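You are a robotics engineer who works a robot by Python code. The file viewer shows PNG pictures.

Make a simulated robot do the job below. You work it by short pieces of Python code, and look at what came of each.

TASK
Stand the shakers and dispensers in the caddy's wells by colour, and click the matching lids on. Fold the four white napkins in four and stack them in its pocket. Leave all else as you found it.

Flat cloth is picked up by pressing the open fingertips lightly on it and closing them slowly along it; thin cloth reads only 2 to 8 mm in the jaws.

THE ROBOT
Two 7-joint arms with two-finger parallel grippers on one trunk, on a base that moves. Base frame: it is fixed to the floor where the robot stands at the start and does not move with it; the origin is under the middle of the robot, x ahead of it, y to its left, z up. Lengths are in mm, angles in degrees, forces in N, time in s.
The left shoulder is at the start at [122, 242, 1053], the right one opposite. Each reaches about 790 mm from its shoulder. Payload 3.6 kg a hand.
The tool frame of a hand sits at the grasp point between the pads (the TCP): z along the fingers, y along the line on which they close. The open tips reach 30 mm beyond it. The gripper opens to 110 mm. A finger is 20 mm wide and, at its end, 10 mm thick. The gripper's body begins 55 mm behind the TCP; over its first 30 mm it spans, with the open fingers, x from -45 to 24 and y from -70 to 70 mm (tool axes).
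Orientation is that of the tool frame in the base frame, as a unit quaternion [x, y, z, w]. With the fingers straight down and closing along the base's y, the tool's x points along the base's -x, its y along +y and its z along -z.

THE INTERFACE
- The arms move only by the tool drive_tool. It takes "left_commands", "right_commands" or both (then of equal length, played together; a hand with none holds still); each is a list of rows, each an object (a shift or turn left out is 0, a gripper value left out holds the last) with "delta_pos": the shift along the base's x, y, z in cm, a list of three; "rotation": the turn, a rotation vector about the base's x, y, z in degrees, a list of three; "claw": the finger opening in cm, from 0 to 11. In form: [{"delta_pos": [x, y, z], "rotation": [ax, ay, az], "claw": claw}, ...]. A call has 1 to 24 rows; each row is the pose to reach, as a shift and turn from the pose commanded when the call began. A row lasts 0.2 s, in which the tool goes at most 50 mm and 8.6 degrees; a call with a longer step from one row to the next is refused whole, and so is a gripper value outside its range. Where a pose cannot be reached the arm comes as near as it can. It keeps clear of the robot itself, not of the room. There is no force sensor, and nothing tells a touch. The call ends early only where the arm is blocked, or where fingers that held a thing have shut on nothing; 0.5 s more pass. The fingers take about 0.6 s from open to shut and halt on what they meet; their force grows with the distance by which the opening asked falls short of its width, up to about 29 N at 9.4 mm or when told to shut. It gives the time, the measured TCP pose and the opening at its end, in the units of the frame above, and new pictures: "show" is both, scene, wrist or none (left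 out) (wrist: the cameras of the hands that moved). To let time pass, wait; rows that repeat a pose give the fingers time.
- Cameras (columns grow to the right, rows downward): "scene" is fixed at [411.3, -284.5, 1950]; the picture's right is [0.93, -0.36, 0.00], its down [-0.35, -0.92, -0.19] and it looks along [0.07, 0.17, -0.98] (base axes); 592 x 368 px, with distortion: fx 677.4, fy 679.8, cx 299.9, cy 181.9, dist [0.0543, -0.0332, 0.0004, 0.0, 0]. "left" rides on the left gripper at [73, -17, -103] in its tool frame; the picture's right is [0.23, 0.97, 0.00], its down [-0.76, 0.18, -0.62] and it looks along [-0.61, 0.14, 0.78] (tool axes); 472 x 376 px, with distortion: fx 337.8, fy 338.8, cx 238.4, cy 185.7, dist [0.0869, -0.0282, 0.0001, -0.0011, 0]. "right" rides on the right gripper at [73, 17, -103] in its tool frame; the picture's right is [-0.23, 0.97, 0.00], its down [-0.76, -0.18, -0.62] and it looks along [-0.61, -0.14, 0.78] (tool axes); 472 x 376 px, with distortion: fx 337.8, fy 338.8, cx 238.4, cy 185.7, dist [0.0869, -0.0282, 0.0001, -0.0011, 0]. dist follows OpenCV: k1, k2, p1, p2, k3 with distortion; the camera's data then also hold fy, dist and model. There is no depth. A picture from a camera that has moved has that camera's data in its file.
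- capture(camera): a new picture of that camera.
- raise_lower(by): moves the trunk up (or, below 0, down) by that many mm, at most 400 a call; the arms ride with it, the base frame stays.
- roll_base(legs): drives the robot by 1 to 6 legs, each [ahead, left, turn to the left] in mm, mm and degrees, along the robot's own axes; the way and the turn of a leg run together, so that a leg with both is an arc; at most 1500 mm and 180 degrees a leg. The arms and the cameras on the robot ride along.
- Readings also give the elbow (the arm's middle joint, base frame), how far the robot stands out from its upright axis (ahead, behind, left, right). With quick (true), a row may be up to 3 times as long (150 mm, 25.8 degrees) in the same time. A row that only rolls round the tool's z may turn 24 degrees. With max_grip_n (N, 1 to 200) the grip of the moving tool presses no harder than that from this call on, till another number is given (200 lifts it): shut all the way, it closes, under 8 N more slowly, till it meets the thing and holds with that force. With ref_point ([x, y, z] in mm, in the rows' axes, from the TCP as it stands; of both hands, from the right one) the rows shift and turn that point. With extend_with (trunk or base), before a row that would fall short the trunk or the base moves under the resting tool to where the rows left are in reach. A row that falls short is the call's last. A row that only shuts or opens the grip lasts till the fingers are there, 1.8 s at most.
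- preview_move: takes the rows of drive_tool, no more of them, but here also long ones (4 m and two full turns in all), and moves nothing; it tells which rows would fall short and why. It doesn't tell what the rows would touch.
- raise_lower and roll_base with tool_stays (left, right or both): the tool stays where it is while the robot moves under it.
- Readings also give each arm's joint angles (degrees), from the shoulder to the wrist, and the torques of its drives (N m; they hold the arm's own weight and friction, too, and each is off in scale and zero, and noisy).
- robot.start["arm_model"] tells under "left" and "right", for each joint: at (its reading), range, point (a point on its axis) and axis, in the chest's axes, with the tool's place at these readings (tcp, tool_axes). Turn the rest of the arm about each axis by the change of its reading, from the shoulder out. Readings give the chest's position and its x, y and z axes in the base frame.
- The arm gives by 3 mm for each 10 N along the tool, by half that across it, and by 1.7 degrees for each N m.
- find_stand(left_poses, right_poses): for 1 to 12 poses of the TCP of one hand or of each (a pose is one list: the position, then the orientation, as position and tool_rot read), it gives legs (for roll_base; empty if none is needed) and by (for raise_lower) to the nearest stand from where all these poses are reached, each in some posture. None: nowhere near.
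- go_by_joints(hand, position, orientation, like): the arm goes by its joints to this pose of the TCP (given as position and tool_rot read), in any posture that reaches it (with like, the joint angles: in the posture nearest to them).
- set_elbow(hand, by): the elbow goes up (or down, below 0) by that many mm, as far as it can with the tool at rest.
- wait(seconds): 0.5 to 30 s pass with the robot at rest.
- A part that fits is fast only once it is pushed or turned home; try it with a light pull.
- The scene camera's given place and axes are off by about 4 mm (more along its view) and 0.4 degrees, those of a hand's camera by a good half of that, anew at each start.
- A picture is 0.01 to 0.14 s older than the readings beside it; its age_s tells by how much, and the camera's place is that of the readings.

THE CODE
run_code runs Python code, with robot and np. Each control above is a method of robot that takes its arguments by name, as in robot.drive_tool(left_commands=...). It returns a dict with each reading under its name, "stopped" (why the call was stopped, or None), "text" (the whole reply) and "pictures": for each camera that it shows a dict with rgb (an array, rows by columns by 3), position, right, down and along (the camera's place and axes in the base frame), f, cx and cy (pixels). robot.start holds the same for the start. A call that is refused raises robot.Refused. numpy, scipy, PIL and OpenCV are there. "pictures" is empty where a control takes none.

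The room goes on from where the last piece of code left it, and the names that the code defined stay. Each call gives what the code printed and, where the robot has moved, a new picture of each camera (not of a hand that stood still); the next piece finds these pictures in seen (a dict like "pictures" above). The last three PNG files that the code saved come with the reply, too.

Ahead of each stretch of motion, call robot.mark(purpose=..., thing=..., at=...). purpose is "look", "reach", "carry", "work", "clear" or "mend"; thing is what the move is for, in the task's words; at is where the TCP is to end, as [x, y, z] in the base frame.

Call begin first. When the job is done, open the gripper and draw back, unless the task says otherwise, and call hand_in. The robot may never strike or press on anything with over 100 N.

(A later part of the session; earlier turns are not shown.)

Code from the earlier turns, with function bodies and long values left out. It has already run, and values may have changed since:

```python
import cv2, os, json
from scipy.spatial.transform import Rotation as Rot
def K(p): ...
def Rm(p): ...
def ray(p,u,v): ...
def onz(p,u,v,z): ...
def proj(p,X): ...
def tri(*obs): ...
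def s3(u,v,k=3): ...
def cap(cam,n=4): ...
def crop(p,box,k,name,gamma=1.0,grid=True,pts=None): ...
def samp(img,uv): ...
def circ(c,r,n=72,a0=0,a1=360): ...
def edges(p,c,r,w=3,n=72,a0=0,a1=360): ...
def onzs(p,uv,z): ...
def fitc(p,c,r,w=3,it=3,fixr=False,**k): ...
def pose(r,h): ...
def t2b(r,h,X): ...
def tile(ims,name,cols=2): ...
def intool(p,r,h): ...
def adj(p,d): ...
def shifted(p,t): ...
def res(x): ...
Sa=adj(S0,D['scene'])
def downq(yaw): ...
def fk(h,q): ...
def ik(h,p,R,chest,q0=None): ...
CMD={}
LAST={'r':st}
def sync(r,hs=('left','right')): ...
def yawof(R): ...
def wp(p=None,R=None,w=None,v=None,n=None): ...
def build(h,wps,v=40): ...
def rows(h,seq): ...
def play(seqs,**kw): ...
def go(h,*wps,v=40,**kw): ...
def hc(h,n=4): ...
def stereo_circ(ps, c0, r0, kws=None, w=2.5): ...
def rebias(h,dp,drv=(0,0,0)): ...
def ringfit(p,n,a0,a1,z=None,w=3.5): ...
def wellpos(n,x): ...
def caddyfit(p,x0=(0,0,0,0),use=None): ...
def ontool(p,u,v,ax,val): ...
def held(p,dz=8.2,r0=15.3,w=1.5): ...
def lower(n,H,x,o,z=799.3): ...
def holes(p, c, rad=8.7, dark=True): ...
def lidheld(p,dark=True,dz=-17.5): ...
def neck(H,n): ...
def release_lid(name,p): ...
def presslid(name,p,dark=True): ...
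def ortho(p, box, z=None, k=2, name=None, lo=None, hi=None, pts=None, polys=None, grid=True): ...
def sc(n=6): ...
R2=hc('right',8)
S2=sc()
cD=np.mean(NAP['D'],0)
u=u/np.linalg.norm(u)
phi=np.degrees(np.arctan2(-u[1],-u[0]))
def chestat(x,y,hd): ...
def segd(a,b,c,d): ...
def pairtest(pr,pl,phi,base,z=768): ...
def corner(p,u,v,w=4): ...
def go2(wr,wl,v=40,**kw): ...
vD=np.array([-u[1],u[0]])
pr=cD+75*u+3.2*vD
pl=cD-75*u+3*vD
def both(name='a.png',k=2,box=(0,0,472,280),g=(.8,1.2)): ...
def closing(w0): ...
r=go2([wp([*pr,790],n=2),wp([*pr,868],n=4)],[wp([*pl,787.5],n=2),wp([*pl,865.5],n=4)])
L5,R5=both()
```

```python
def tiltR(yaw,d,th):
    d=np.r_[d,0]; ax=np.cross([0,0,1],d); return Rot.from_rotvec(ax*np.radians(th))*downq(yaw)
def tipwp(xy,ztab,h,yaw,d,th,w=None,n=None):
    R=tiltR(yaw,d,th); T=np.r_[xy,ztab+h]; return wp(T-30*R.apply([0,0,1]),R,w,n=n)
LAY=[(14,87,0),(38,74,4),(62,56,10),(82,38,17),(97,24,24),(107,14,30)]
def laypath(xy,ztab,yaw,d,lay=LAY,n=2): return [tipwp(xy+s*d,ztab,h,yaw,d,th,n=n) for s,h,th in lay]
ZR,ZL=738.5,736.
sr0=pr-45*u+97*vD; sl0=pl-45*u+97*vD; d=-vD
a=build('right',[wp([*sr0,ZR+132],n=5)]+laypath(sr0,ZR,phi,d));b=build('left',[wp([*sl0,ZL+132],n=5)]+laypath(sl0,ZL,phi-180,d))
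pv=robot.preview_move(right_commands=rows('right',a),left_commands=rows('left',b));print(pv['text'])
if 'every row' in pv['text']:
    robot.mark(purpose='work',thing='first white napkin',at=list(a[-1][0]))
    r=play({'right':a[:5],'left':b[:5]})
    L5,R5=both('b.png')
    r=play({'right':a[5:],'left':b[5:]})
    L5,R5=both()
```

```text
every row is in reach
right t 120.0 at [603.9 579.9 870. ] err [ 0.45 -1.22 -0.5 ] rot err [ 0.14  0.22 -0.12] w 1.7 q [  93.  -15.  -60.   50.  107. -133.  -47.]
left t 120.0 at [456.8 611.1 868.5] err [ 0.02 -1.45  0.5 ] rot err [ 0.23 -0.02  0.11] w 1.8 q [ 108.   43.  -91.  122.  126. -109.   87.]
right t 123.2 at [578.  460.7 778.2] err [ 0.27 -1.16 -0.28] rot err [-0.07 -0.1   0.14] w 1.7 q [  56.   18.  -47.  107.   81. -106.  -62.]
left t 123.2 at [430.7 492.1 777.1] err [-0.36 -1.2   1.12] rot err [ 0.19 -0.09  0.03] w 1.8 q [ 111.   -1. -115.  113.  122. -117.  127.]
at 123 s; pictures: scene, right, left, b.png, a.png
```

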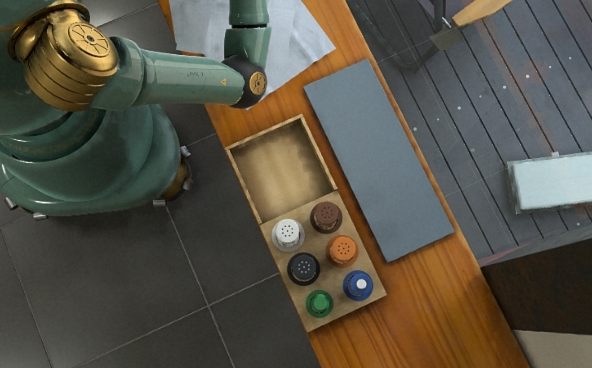

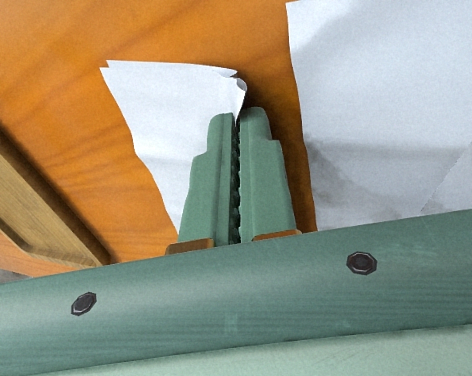

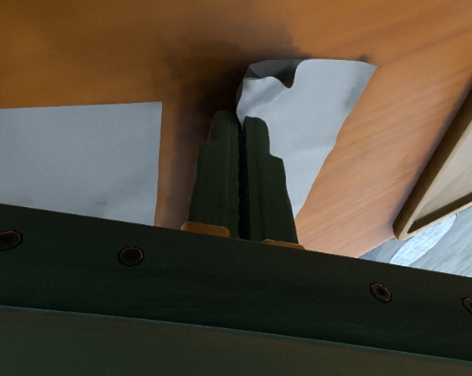

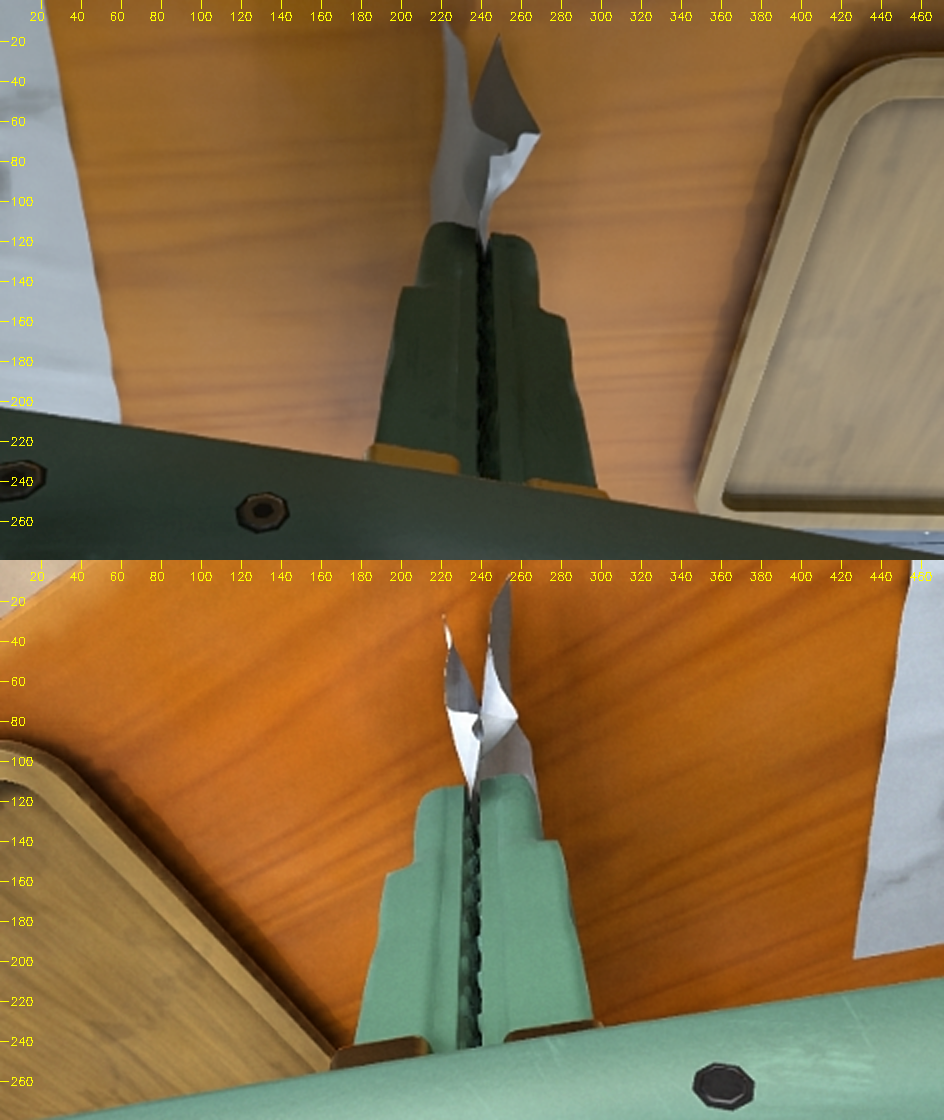

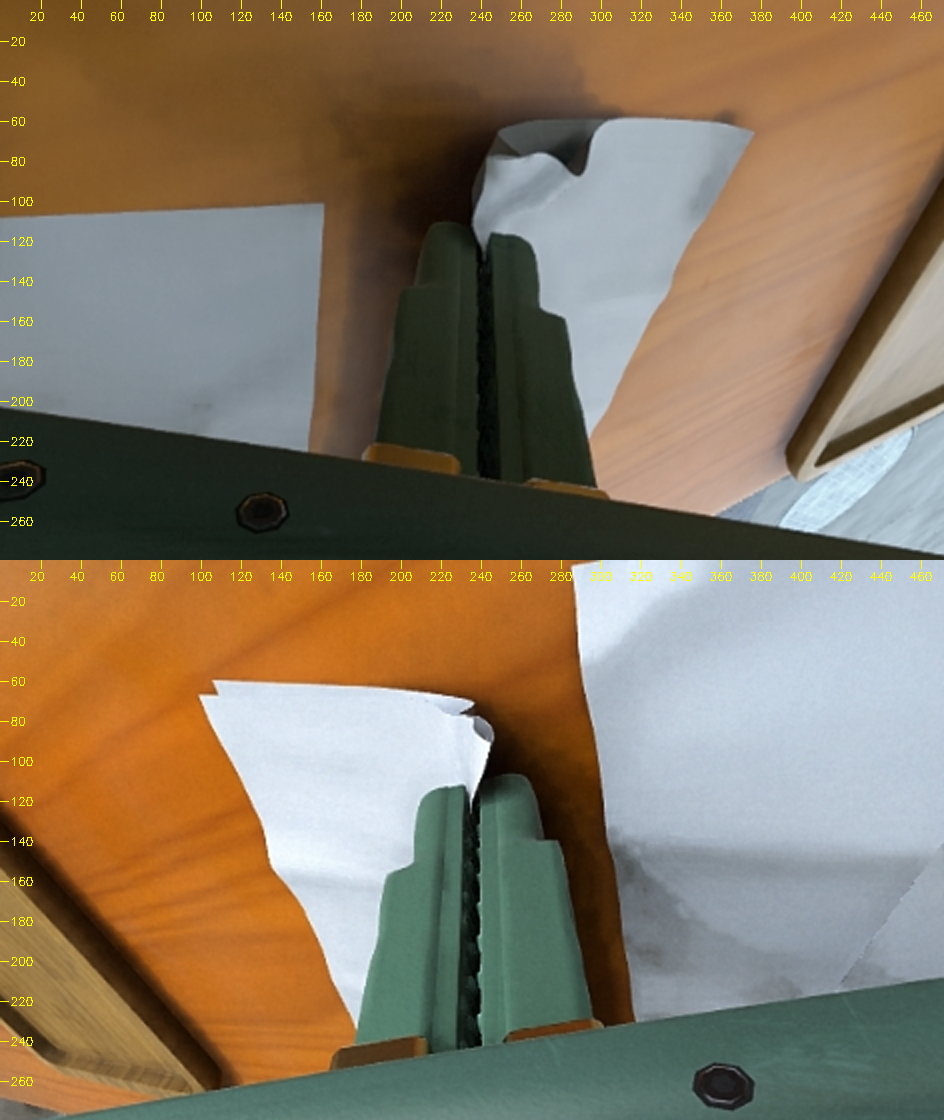

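```python
robot.mark(purpose='clear',thing='first white napkin',at=[590,480,860])
def offpath(xy,ztab,yaw,d,s0=107): return [tipwp(xy+(s0+2)*d,ztab,15,yaw,d,30,w=22,n=1),tipwp(xy+(s0+14)*d,ztab,24,yaw,d,30,w=26,n=2),tipwp(xy+(s0+24)*d,ztab,48,yaw,d,24,w=34,n=1),tipwp(xy+(s0+5)*d,ztab,100,yaw,d,0,w=42,n=3)]
r=go2(offpath(sr0,ZR,phi,d),offpath(sl0,ZL,phi-180,d))
L5,R5=both('b.png')
B=(360,680,380,680)
tile([ortho(L5,B,z=738,lo=30,hi=200),ortho(R5,B,z=741,lo=30,hi=255)],'a.png')
```

```text
right t 125.5 at [580.4 469.7 868.5] err [ 0.56 -1.94  0.  ] rot err [0.14 0.22 0.12] w 42.7 q [  91.   10.  -69.   88.  125. -137.  -29.]
left t 125.5 at [433.3 502.  867. ] err [ 0.13 -1.07  1.  ] rot err [ 0.14  0.22 -0.12] w 41.9 q [ 109.   24.  -91.  123.  126. -108.  106.]
at 126 s; pictures: scene, right, left, b.png, a.png
```

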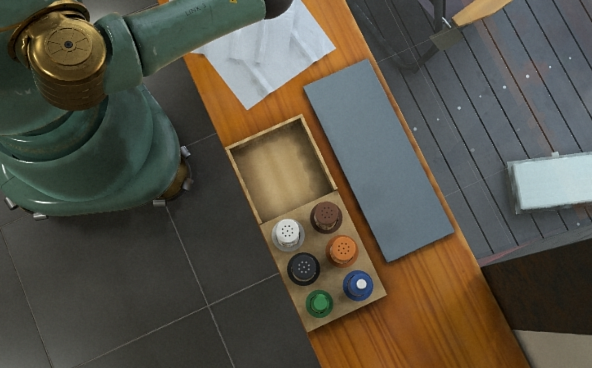

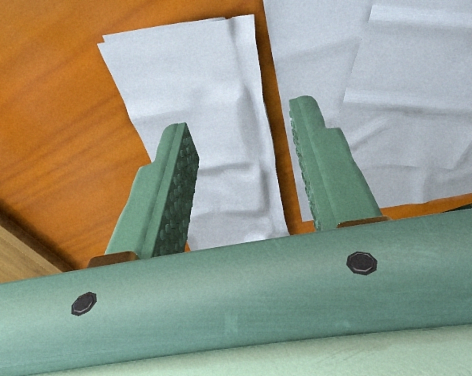

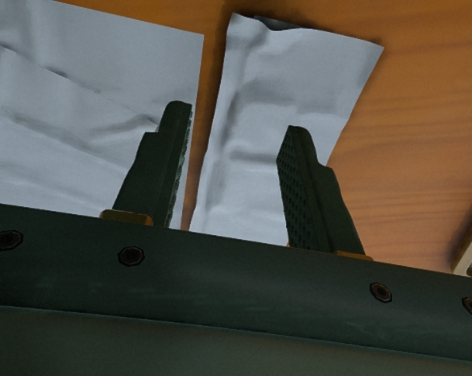

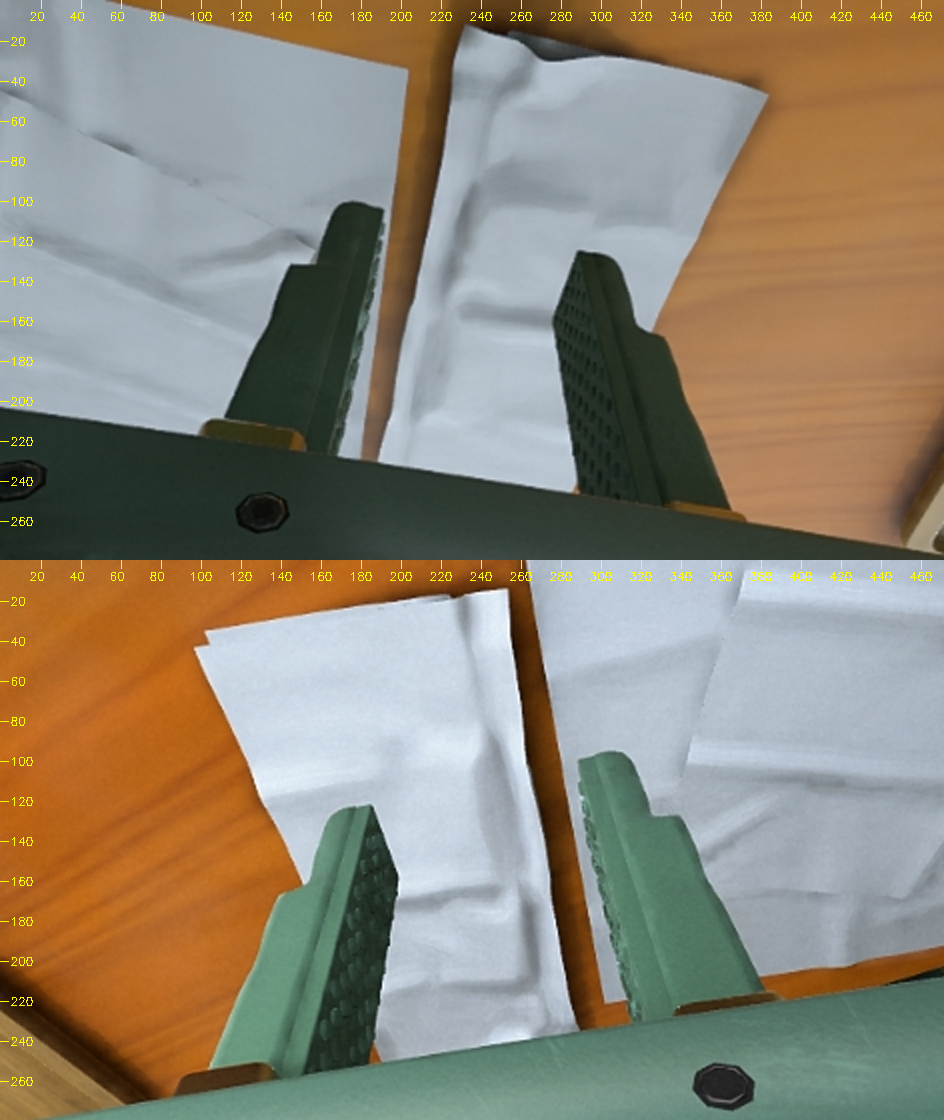

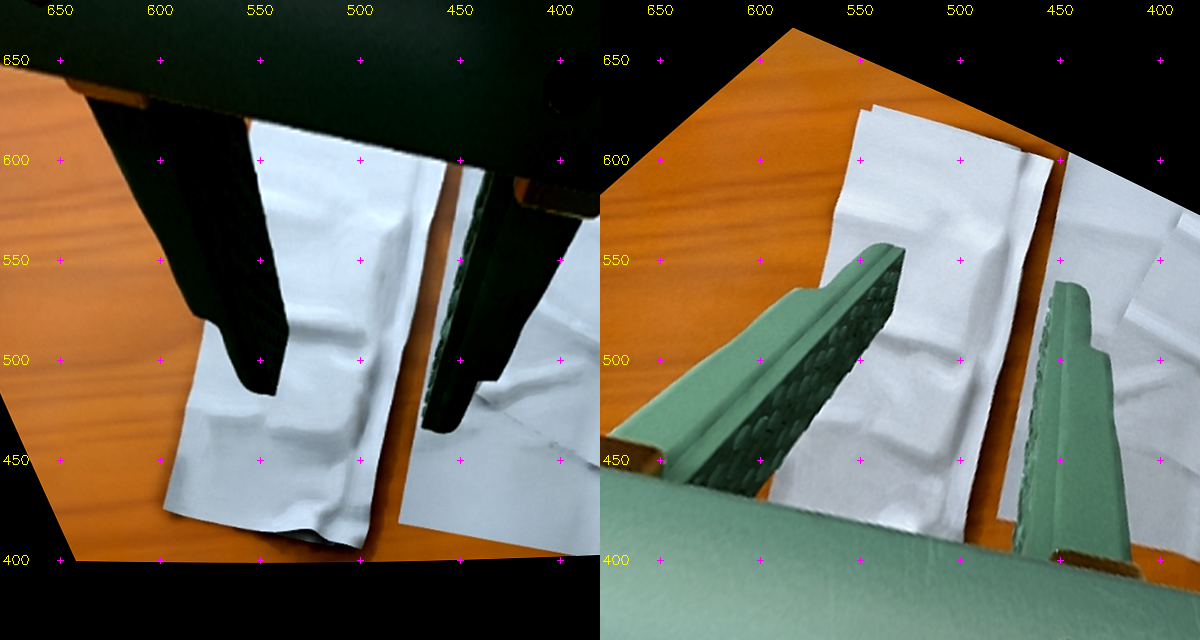

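```python
rebias('right',[.4,-1.2,-.2]);rebias('left',[-.2,-1.1,.6])
cS=np.array([514,524.]);uS=np.array([.973,-.231]);yw=np.degrees(np.arctan2(uS[1],uS[0]))+90
robot.mark(purpose='reach',thing='first white napkin',at=[*cS,768])
a=build('right',[wp([*cS,850],yw,48)]);b=build('left',[wp([380,690,890],-50,70,n=6)])
pv=robot.preview_move(right_commands=rows('right',a),left_commands=rows('left',b+[b[-1]]*(len(a)-len(b))));print(pv['text'])
r=play({'right':a,'left':b})
L5,R5=both('b.png')
B=(360,680,380,680)
tile([ortho(L5,B,z=739,lo=30,hi=230),ortho(R5,B,z=742,lo=30,hi=255,pts=[cS])],'a.png')
```

```text
every row is in reach
right t 128.3 at [513.9 524.2 850.1] err [-0.1  0.2  0.1] rot err [-0.27 -0.21 -0.13] w 48.7 q [ 103.    3.  -88.   89.  123. -112.   60.]
left t 128.3 at [379.8 690.5 889.8] err [-0.2  0.5 -0.2] rot err [-0.06  0.15 -0.05] w 69.9 q [ 102.   65.  -79.  136.  134. -119.   46.]
at 128 s; pictures: scene, right, left, b.png, a.png
```

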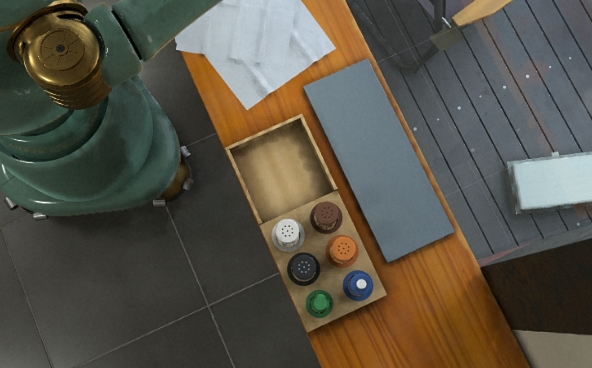

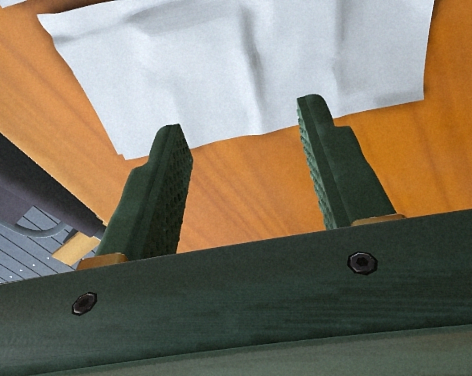

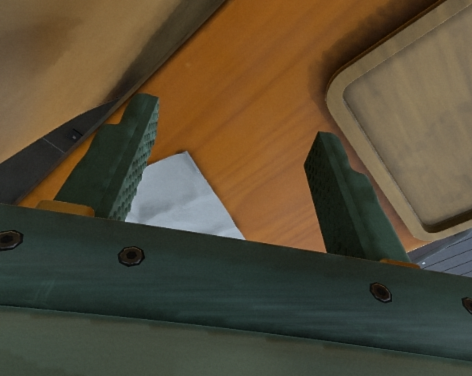

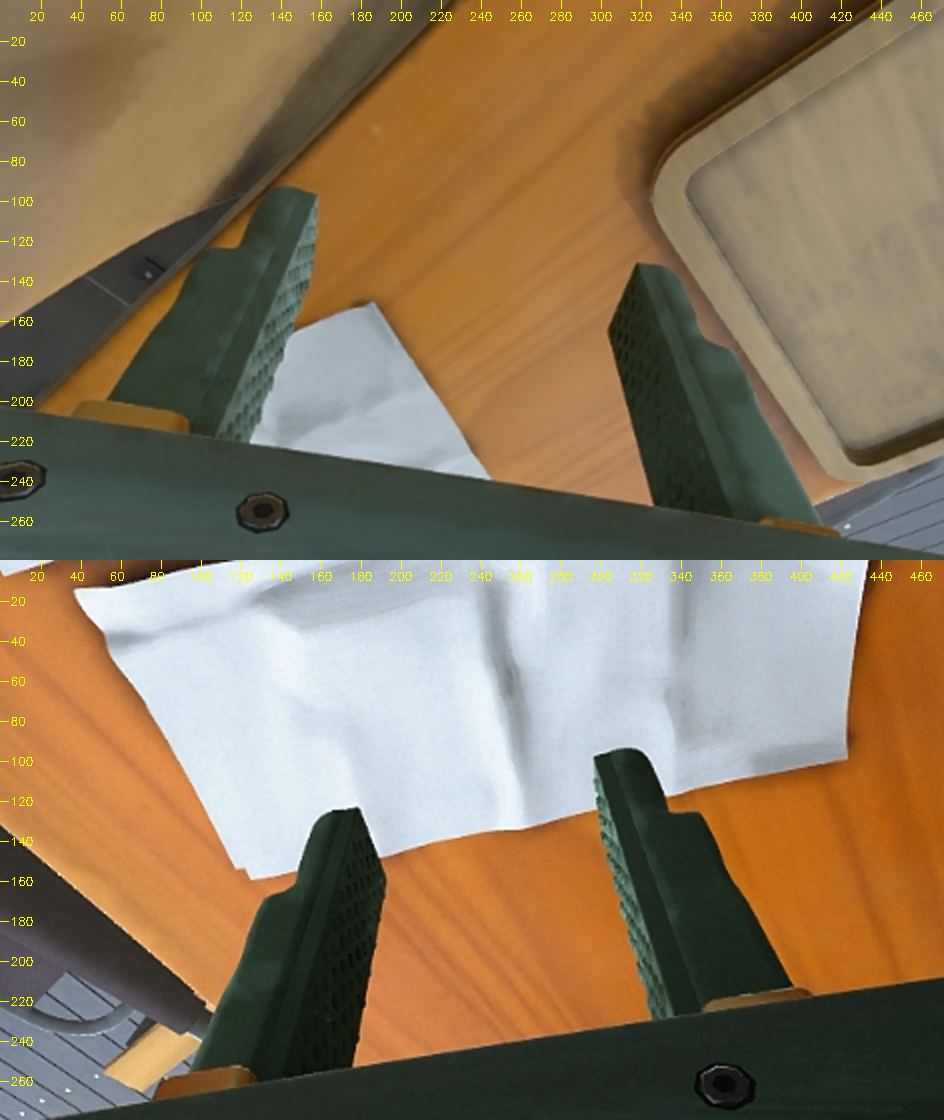

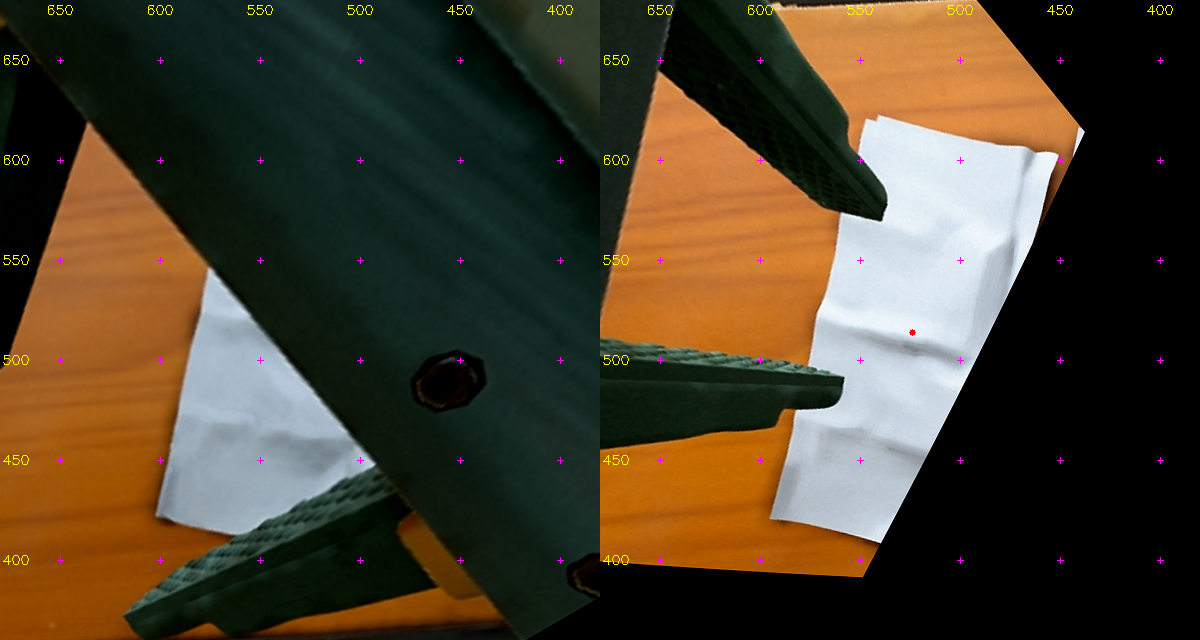

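```python
cS=np.array([511.5,523.])
r=go('right',wp([*cS,780],n=3),wp([*cS,767],n=3))
zc=r['right_position'][2];print(r['right_joint torques'])
def closerows(xy,z,w0,step=5.,drift=.6):
    ws=list(np.arange(w0-step,11.9,-step))+[6,0,0,0]; n=len(ws)
    return [wp([*xy,z+drift*(.5-(i+1)/n)],w=float(w),n=1) for i,w in enumerate(ws)]
print('give',zc-767)
if 1<zc-767<6:
    robot.mark(purpose='work',thing='first white napkin',at=[*cS,zc])
    r=go('right',*closerows(cS,zc-2.5,48))
L5,R5=both()
```

```text
right t 130.0 at [511.7 522.9 767.2] err [ 0.2 -0.1  0.2] rot err [-0.    0.   -0.29] w 47.7 q [  92.    3.  -90.   86.  109. -107.   56.]
[15.26, -1.32, 7.11, 1.78, 0.02, -0.24, 0.05]
give 0.20000000000004547
at 130 s; pictures: scene, right, a.png
```

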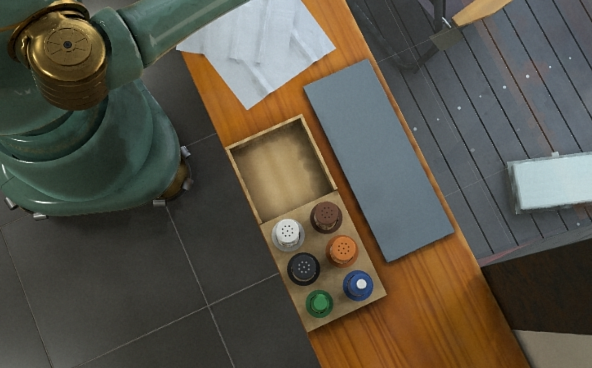

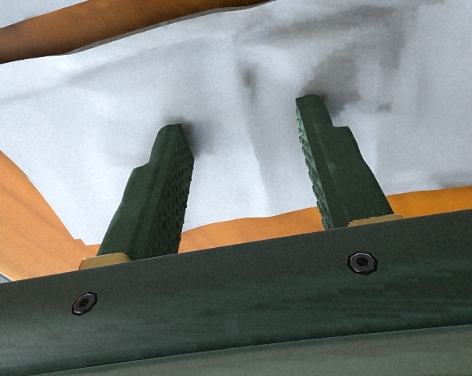

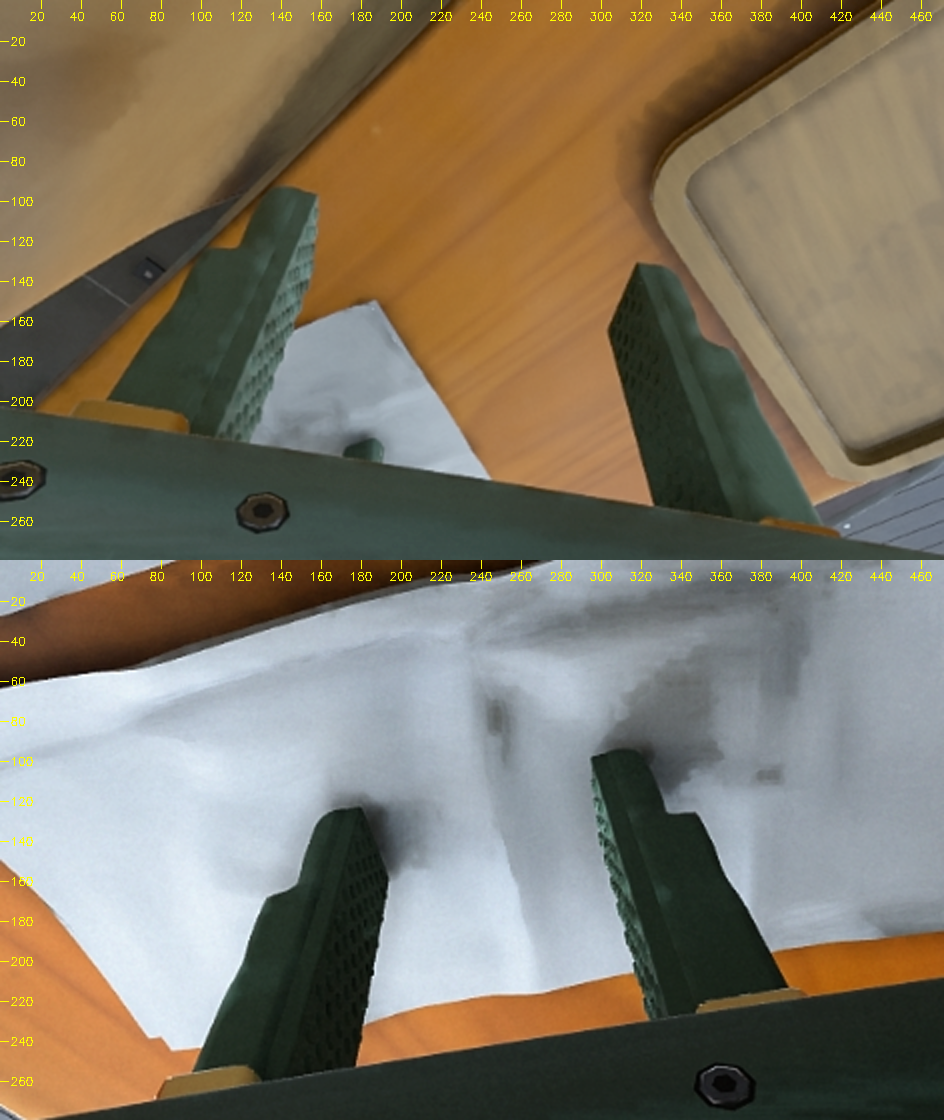

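```python
r=go('right',wp([*cS,763.5],n=1))
zc=r['right_position'][2];print(r['right_joint torques'],'give',zc-763.5)
if 1.2<zc-763.5<6:
    robot.mark(purpose='work',thing='first white napkin',at=[*cS,zc])
    r=go('right',*closerows(cS,zc-2.6,48))
L5,R5=both()
```

```text
right t 130.4 at [511.6 522.9 767. ] err [ 0.1 -0.1  3.5] rot err [ 0.14 -0.18 -0.13] w 47.6 q [  92.    3.  -90.   87.  109. -107.   56.]
[11.97, -1.21, 4.87, 0.68, 0.01, -0.2, 0.03] give 3.5
right t 138.7 at [511.8 522.9 767. ] err [ 0.3 -0.1  2.9] rot err [ 0.16 -0.02  0.12] w 2.1 q [  92.    3.  -90.   86.  109. -107.   56.]
at 139 s; pictures: scene, right, a.png
```

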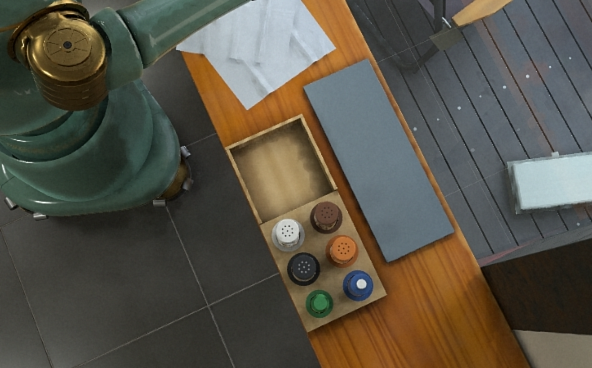

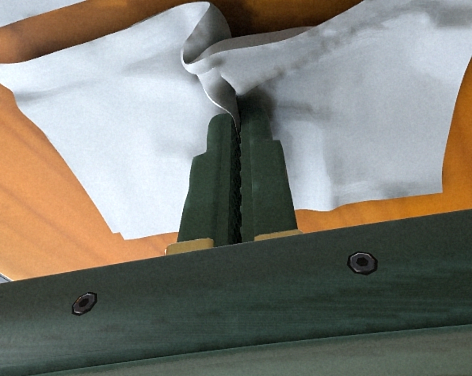

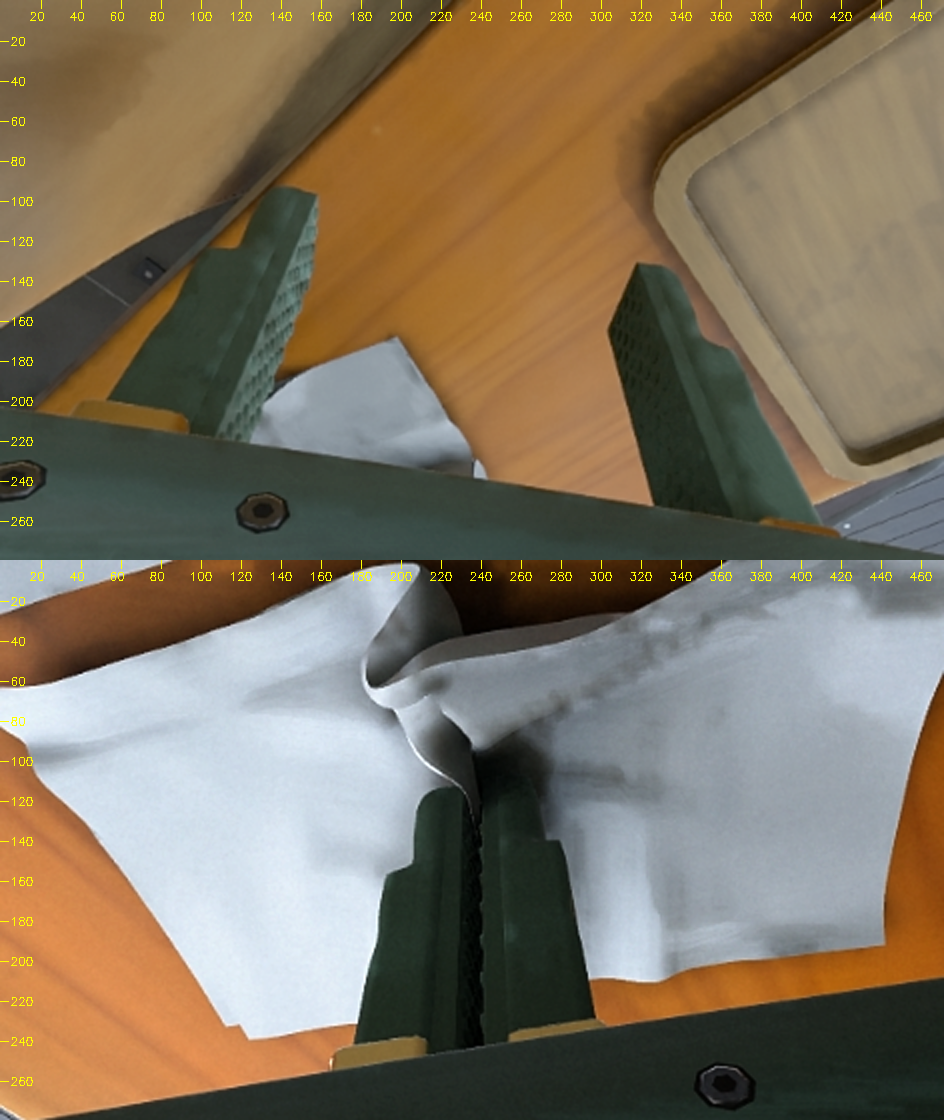

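```python
print(CMD['right'][0],CMD['right'][2],LAST['r']['time_s'])
r=go('right',wp([*cS,790],n=2),wp([*cS,872],n=4))
L5,R5=both()
crop(R5,(140,0,340,150),6,'b.png',1.0);
```

```text
[511.5 523.  764.1] 0.0 138.7
right t 140.4 at [511.8 522.6 872.1] err [ 0.3 -0.4  0.1] rot err [-0.16  0.02 -0.13] w 2.1 q [ 106.    3.  -88.   89.  126. -113.   62.]
at 142 s; pictures: scene, right, a.png, b.png
```

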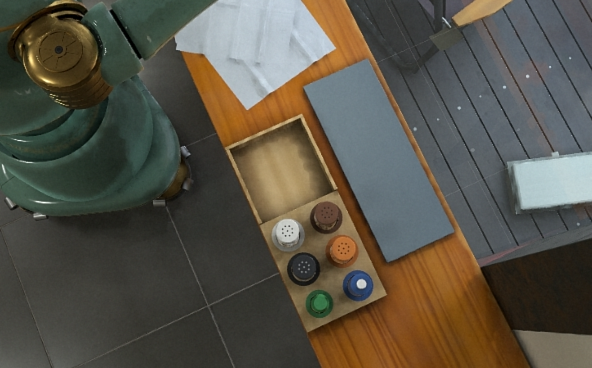

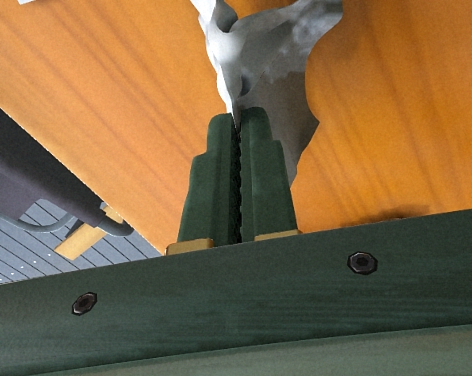

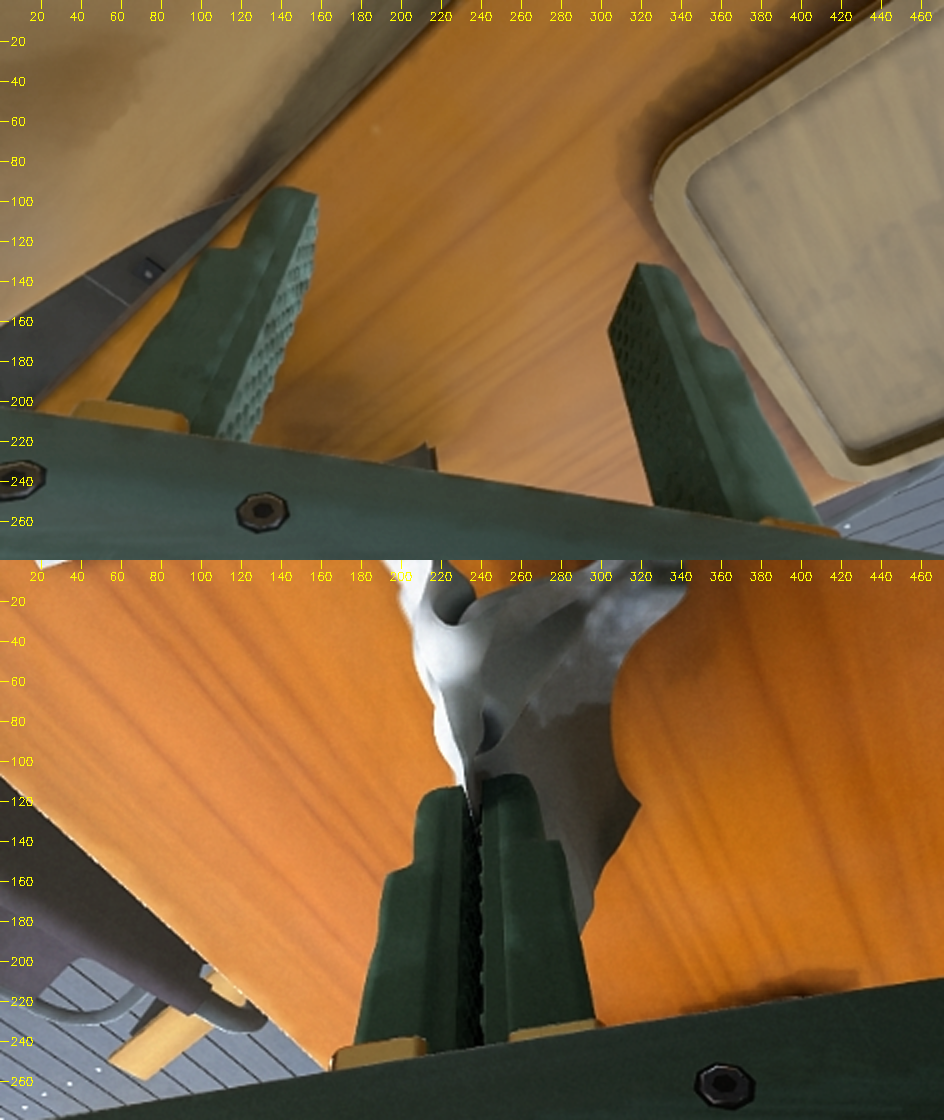

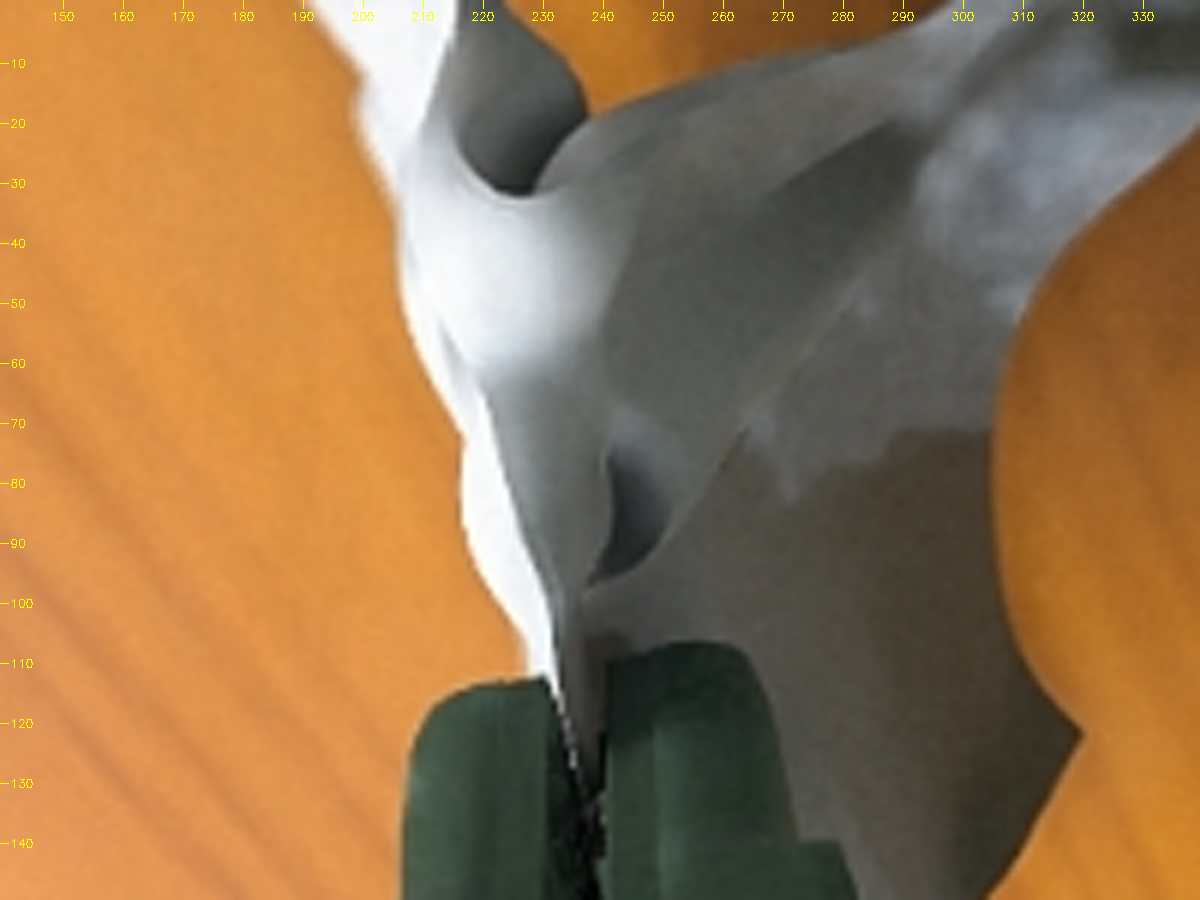

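```python
PO=np.array([onz(Sa,*a,773)[:2] for a in [(225,148),(301.6,113.2),(337.5,188),(260,223.5)]]);print(PO)
ex=(PO[1]-PO[0]+PO[2]-PO[3]);ex/=np.linalg.norm(ex);ey=np.array([-ex[1],ex[0]]);pyaw=np.degrees(np.arctan2(ex[1],ex[0]));print(ex,pyaw)
PIN=np.array([PO[0]+5.5*ex-5.5*ey,PO[1]-5.5*ex-5.5*ey,PO[2]-5.5*ex,PO[3]+5.5*ex]);PC=PIN.mean(0);print(PIN,PC,np.linalg.norm(PIN[1]-PIN[0]),np.linalg.norm(PIN[2]-PIN[1]))
tile([ortho(R2,(370,580,-140,70),z=773,k=3,polys=[PO,PIN]),ortho(S2,(370,580,-140,70),z=773,k=3,polys=[PO,PIN])],'a.png')
P0=(PIN[0]+PIN[3])/2   # middle of the near wall, inside
ZP=740.
PLAY=[(-5,92,0),(22,78,3),(50,56,8),(75,36,14),(93,23,19),(106,14,22)]
a=build('right',[wp([500,470,900],yw+2),wp([420,60,905],90,v=45),wp([*(P0-28*ex),900],90+pyaw),wp([*(P0-28*ex),872])])
n0=len(a)
a2=build('right',[wp([500,470,900],yw+2),wp([420,60,905],90,n=1),wp([*(P0-28*ex),900],90+pyaw,n=1),wp([*(P0-28*ex),872])]+laypath(P0,ZP,90+pyaw,ex,PLAY,n=1))
print(robot.preview_move(right_commands=rows('right',a2))['text'])
```

```text
[[ 391.4    33.78]
 [ 542.2    45.26]
 [ 552.7  -105.08]
 [ 403.   -115.37]]
[1.   0.07] 4.14376362506259
[[ 397.29   28.69]
 [ 537.11   39.38]
 [ 547.22 -105.47]
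 [ 408.49 -114.97]] [472.52 -38.09] 140.229911635417 145.20236879772344
right hand would fall short: row 3, 4, 5, 6, 7, 8 (row 3: joint 4 at its end (1 is at the shoulder); short by 186.0 mm and 5.0 degrees; another posture of the arm reaches the last pose; with extend_with the robot looks for a place from which the rows are in reach)
at 142 s; pictures: scene, a.png
```

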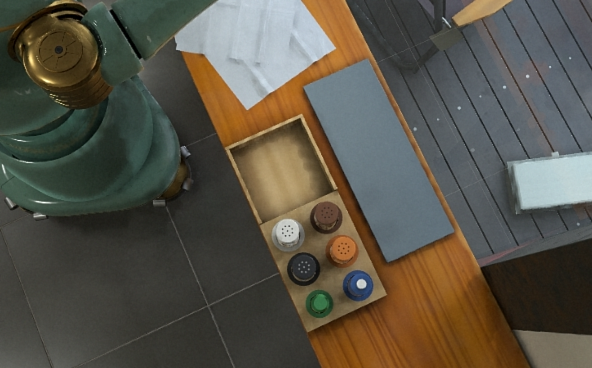

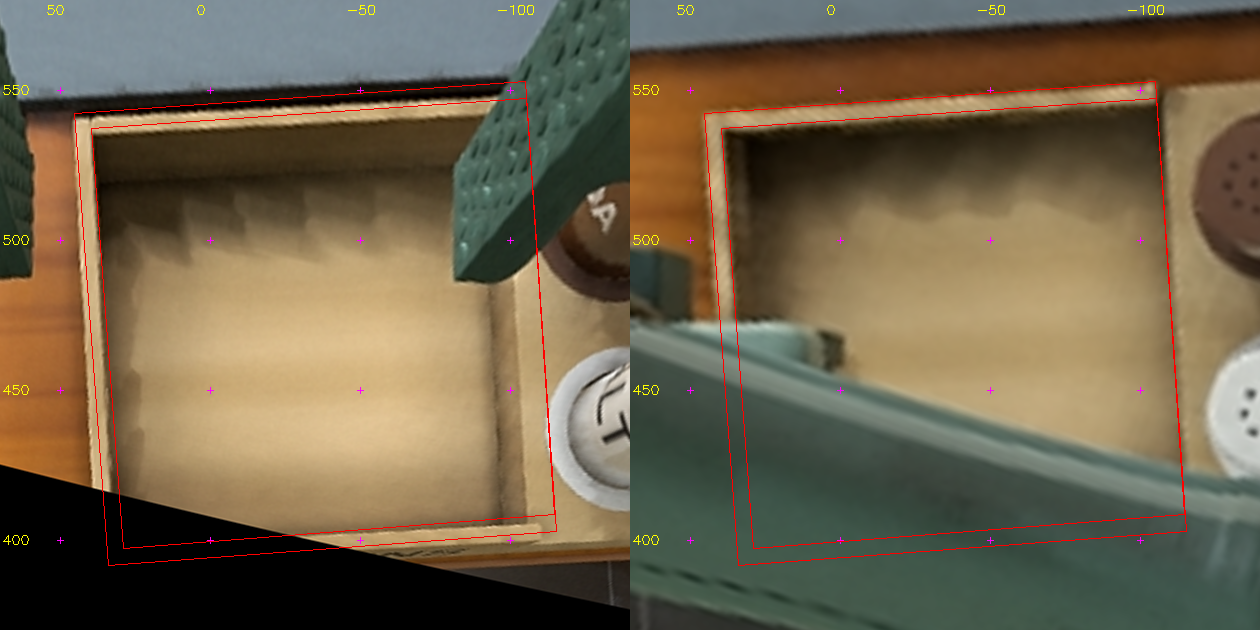

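```python
PLAY=[(14,86,16),(38,72,17),(62,54,19),(82,36,21),(96,23,22),(106,14,22)]
PY=90+pyaw
car=[wp([518,480,902],yw+2),wp([522,150,908],tiltR(88,ex,6),v=48),wp([490,20,908],tiltR(92,ex,13)),tipwp(P0+14*ex,ZP,128,PY,ex,16),tipwp(P0+6*ex,ZP,108,PY,ex,16)]
a=build('right',car);a2=build('right',car+laypath(P0,ZP,PY,ex,PLAY,n=1))
print(len(a),len(a2));pv=robot.preview_move(right_commands=rows('right',a2));print(pv['text'])
if 'every row' in pv['text']:
    robot.mark(purpose='carry',thing='first white napkin',at=list(a2[-1][0]))
    r=play({'right':a})
    R5=hc('right');S5=sc()
    crop(R5,(0,0,472,280),2,'a.png',.8);crop(S5,(190,80,370,250),5,'b.png',.9)
```

```text
17 23
every row is in reach
right t 145.6 at [416.2 -42.3 877.2] err [-0.92 -0.19  0.36] rot err [ 0.08 -0.06 -0.06] w 2.1 q [  98.  116.  -83.  133.  145. -126.  -16.]
at 147 s; pictures: scene, right, a.png, b.png
```

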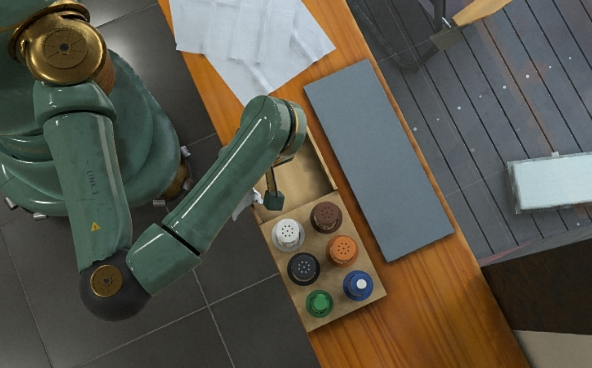

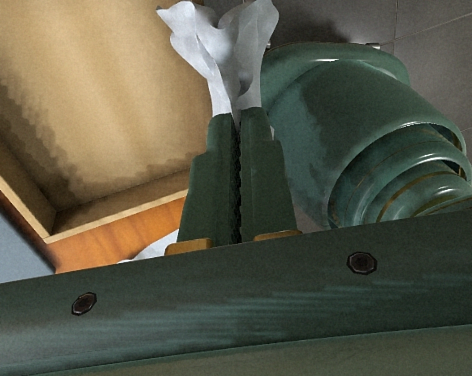

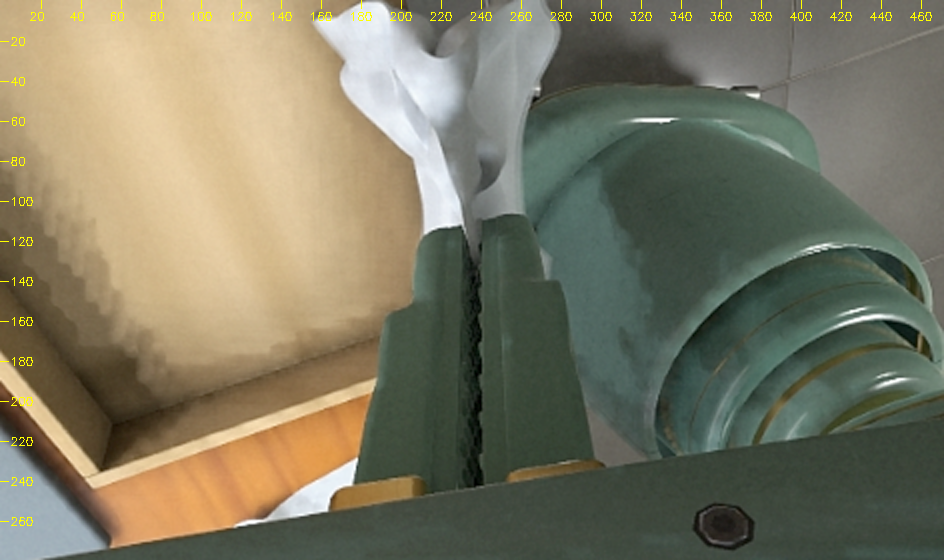

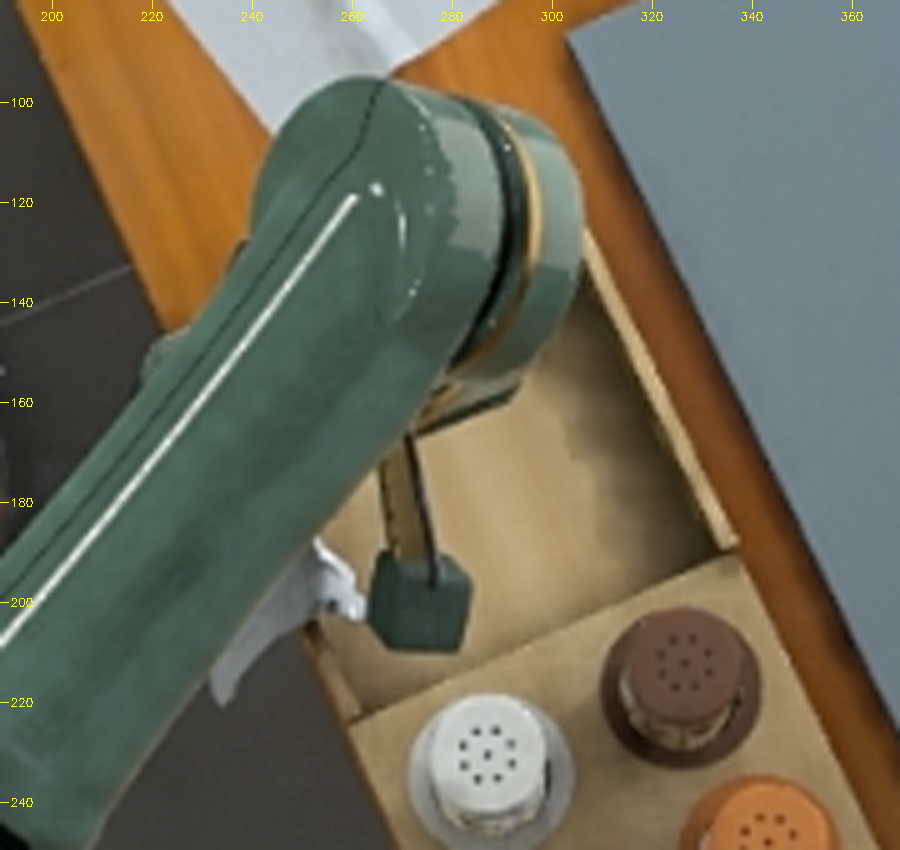

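```python
r=go('right',*laypath(P0,ZP,PY,ex,PLAY,n=2))
R5=hc('right');S5=sc()
crop(R5,(0,0,472,280),3,'a.png',.9);crop(S5,(190,80,370,250),5,'b.png',.9);
```

```text
right t 149.5 at [518.8 -34.1 782. ] err [-1.02  0.57  0.18] rot err [-0.09 -0.23  0.  ] w 2.1 q [  94.   91.  -95.  108.  132. -113.  -26.]
at 150 s; pictures: scene, right, a.png, b.png
```

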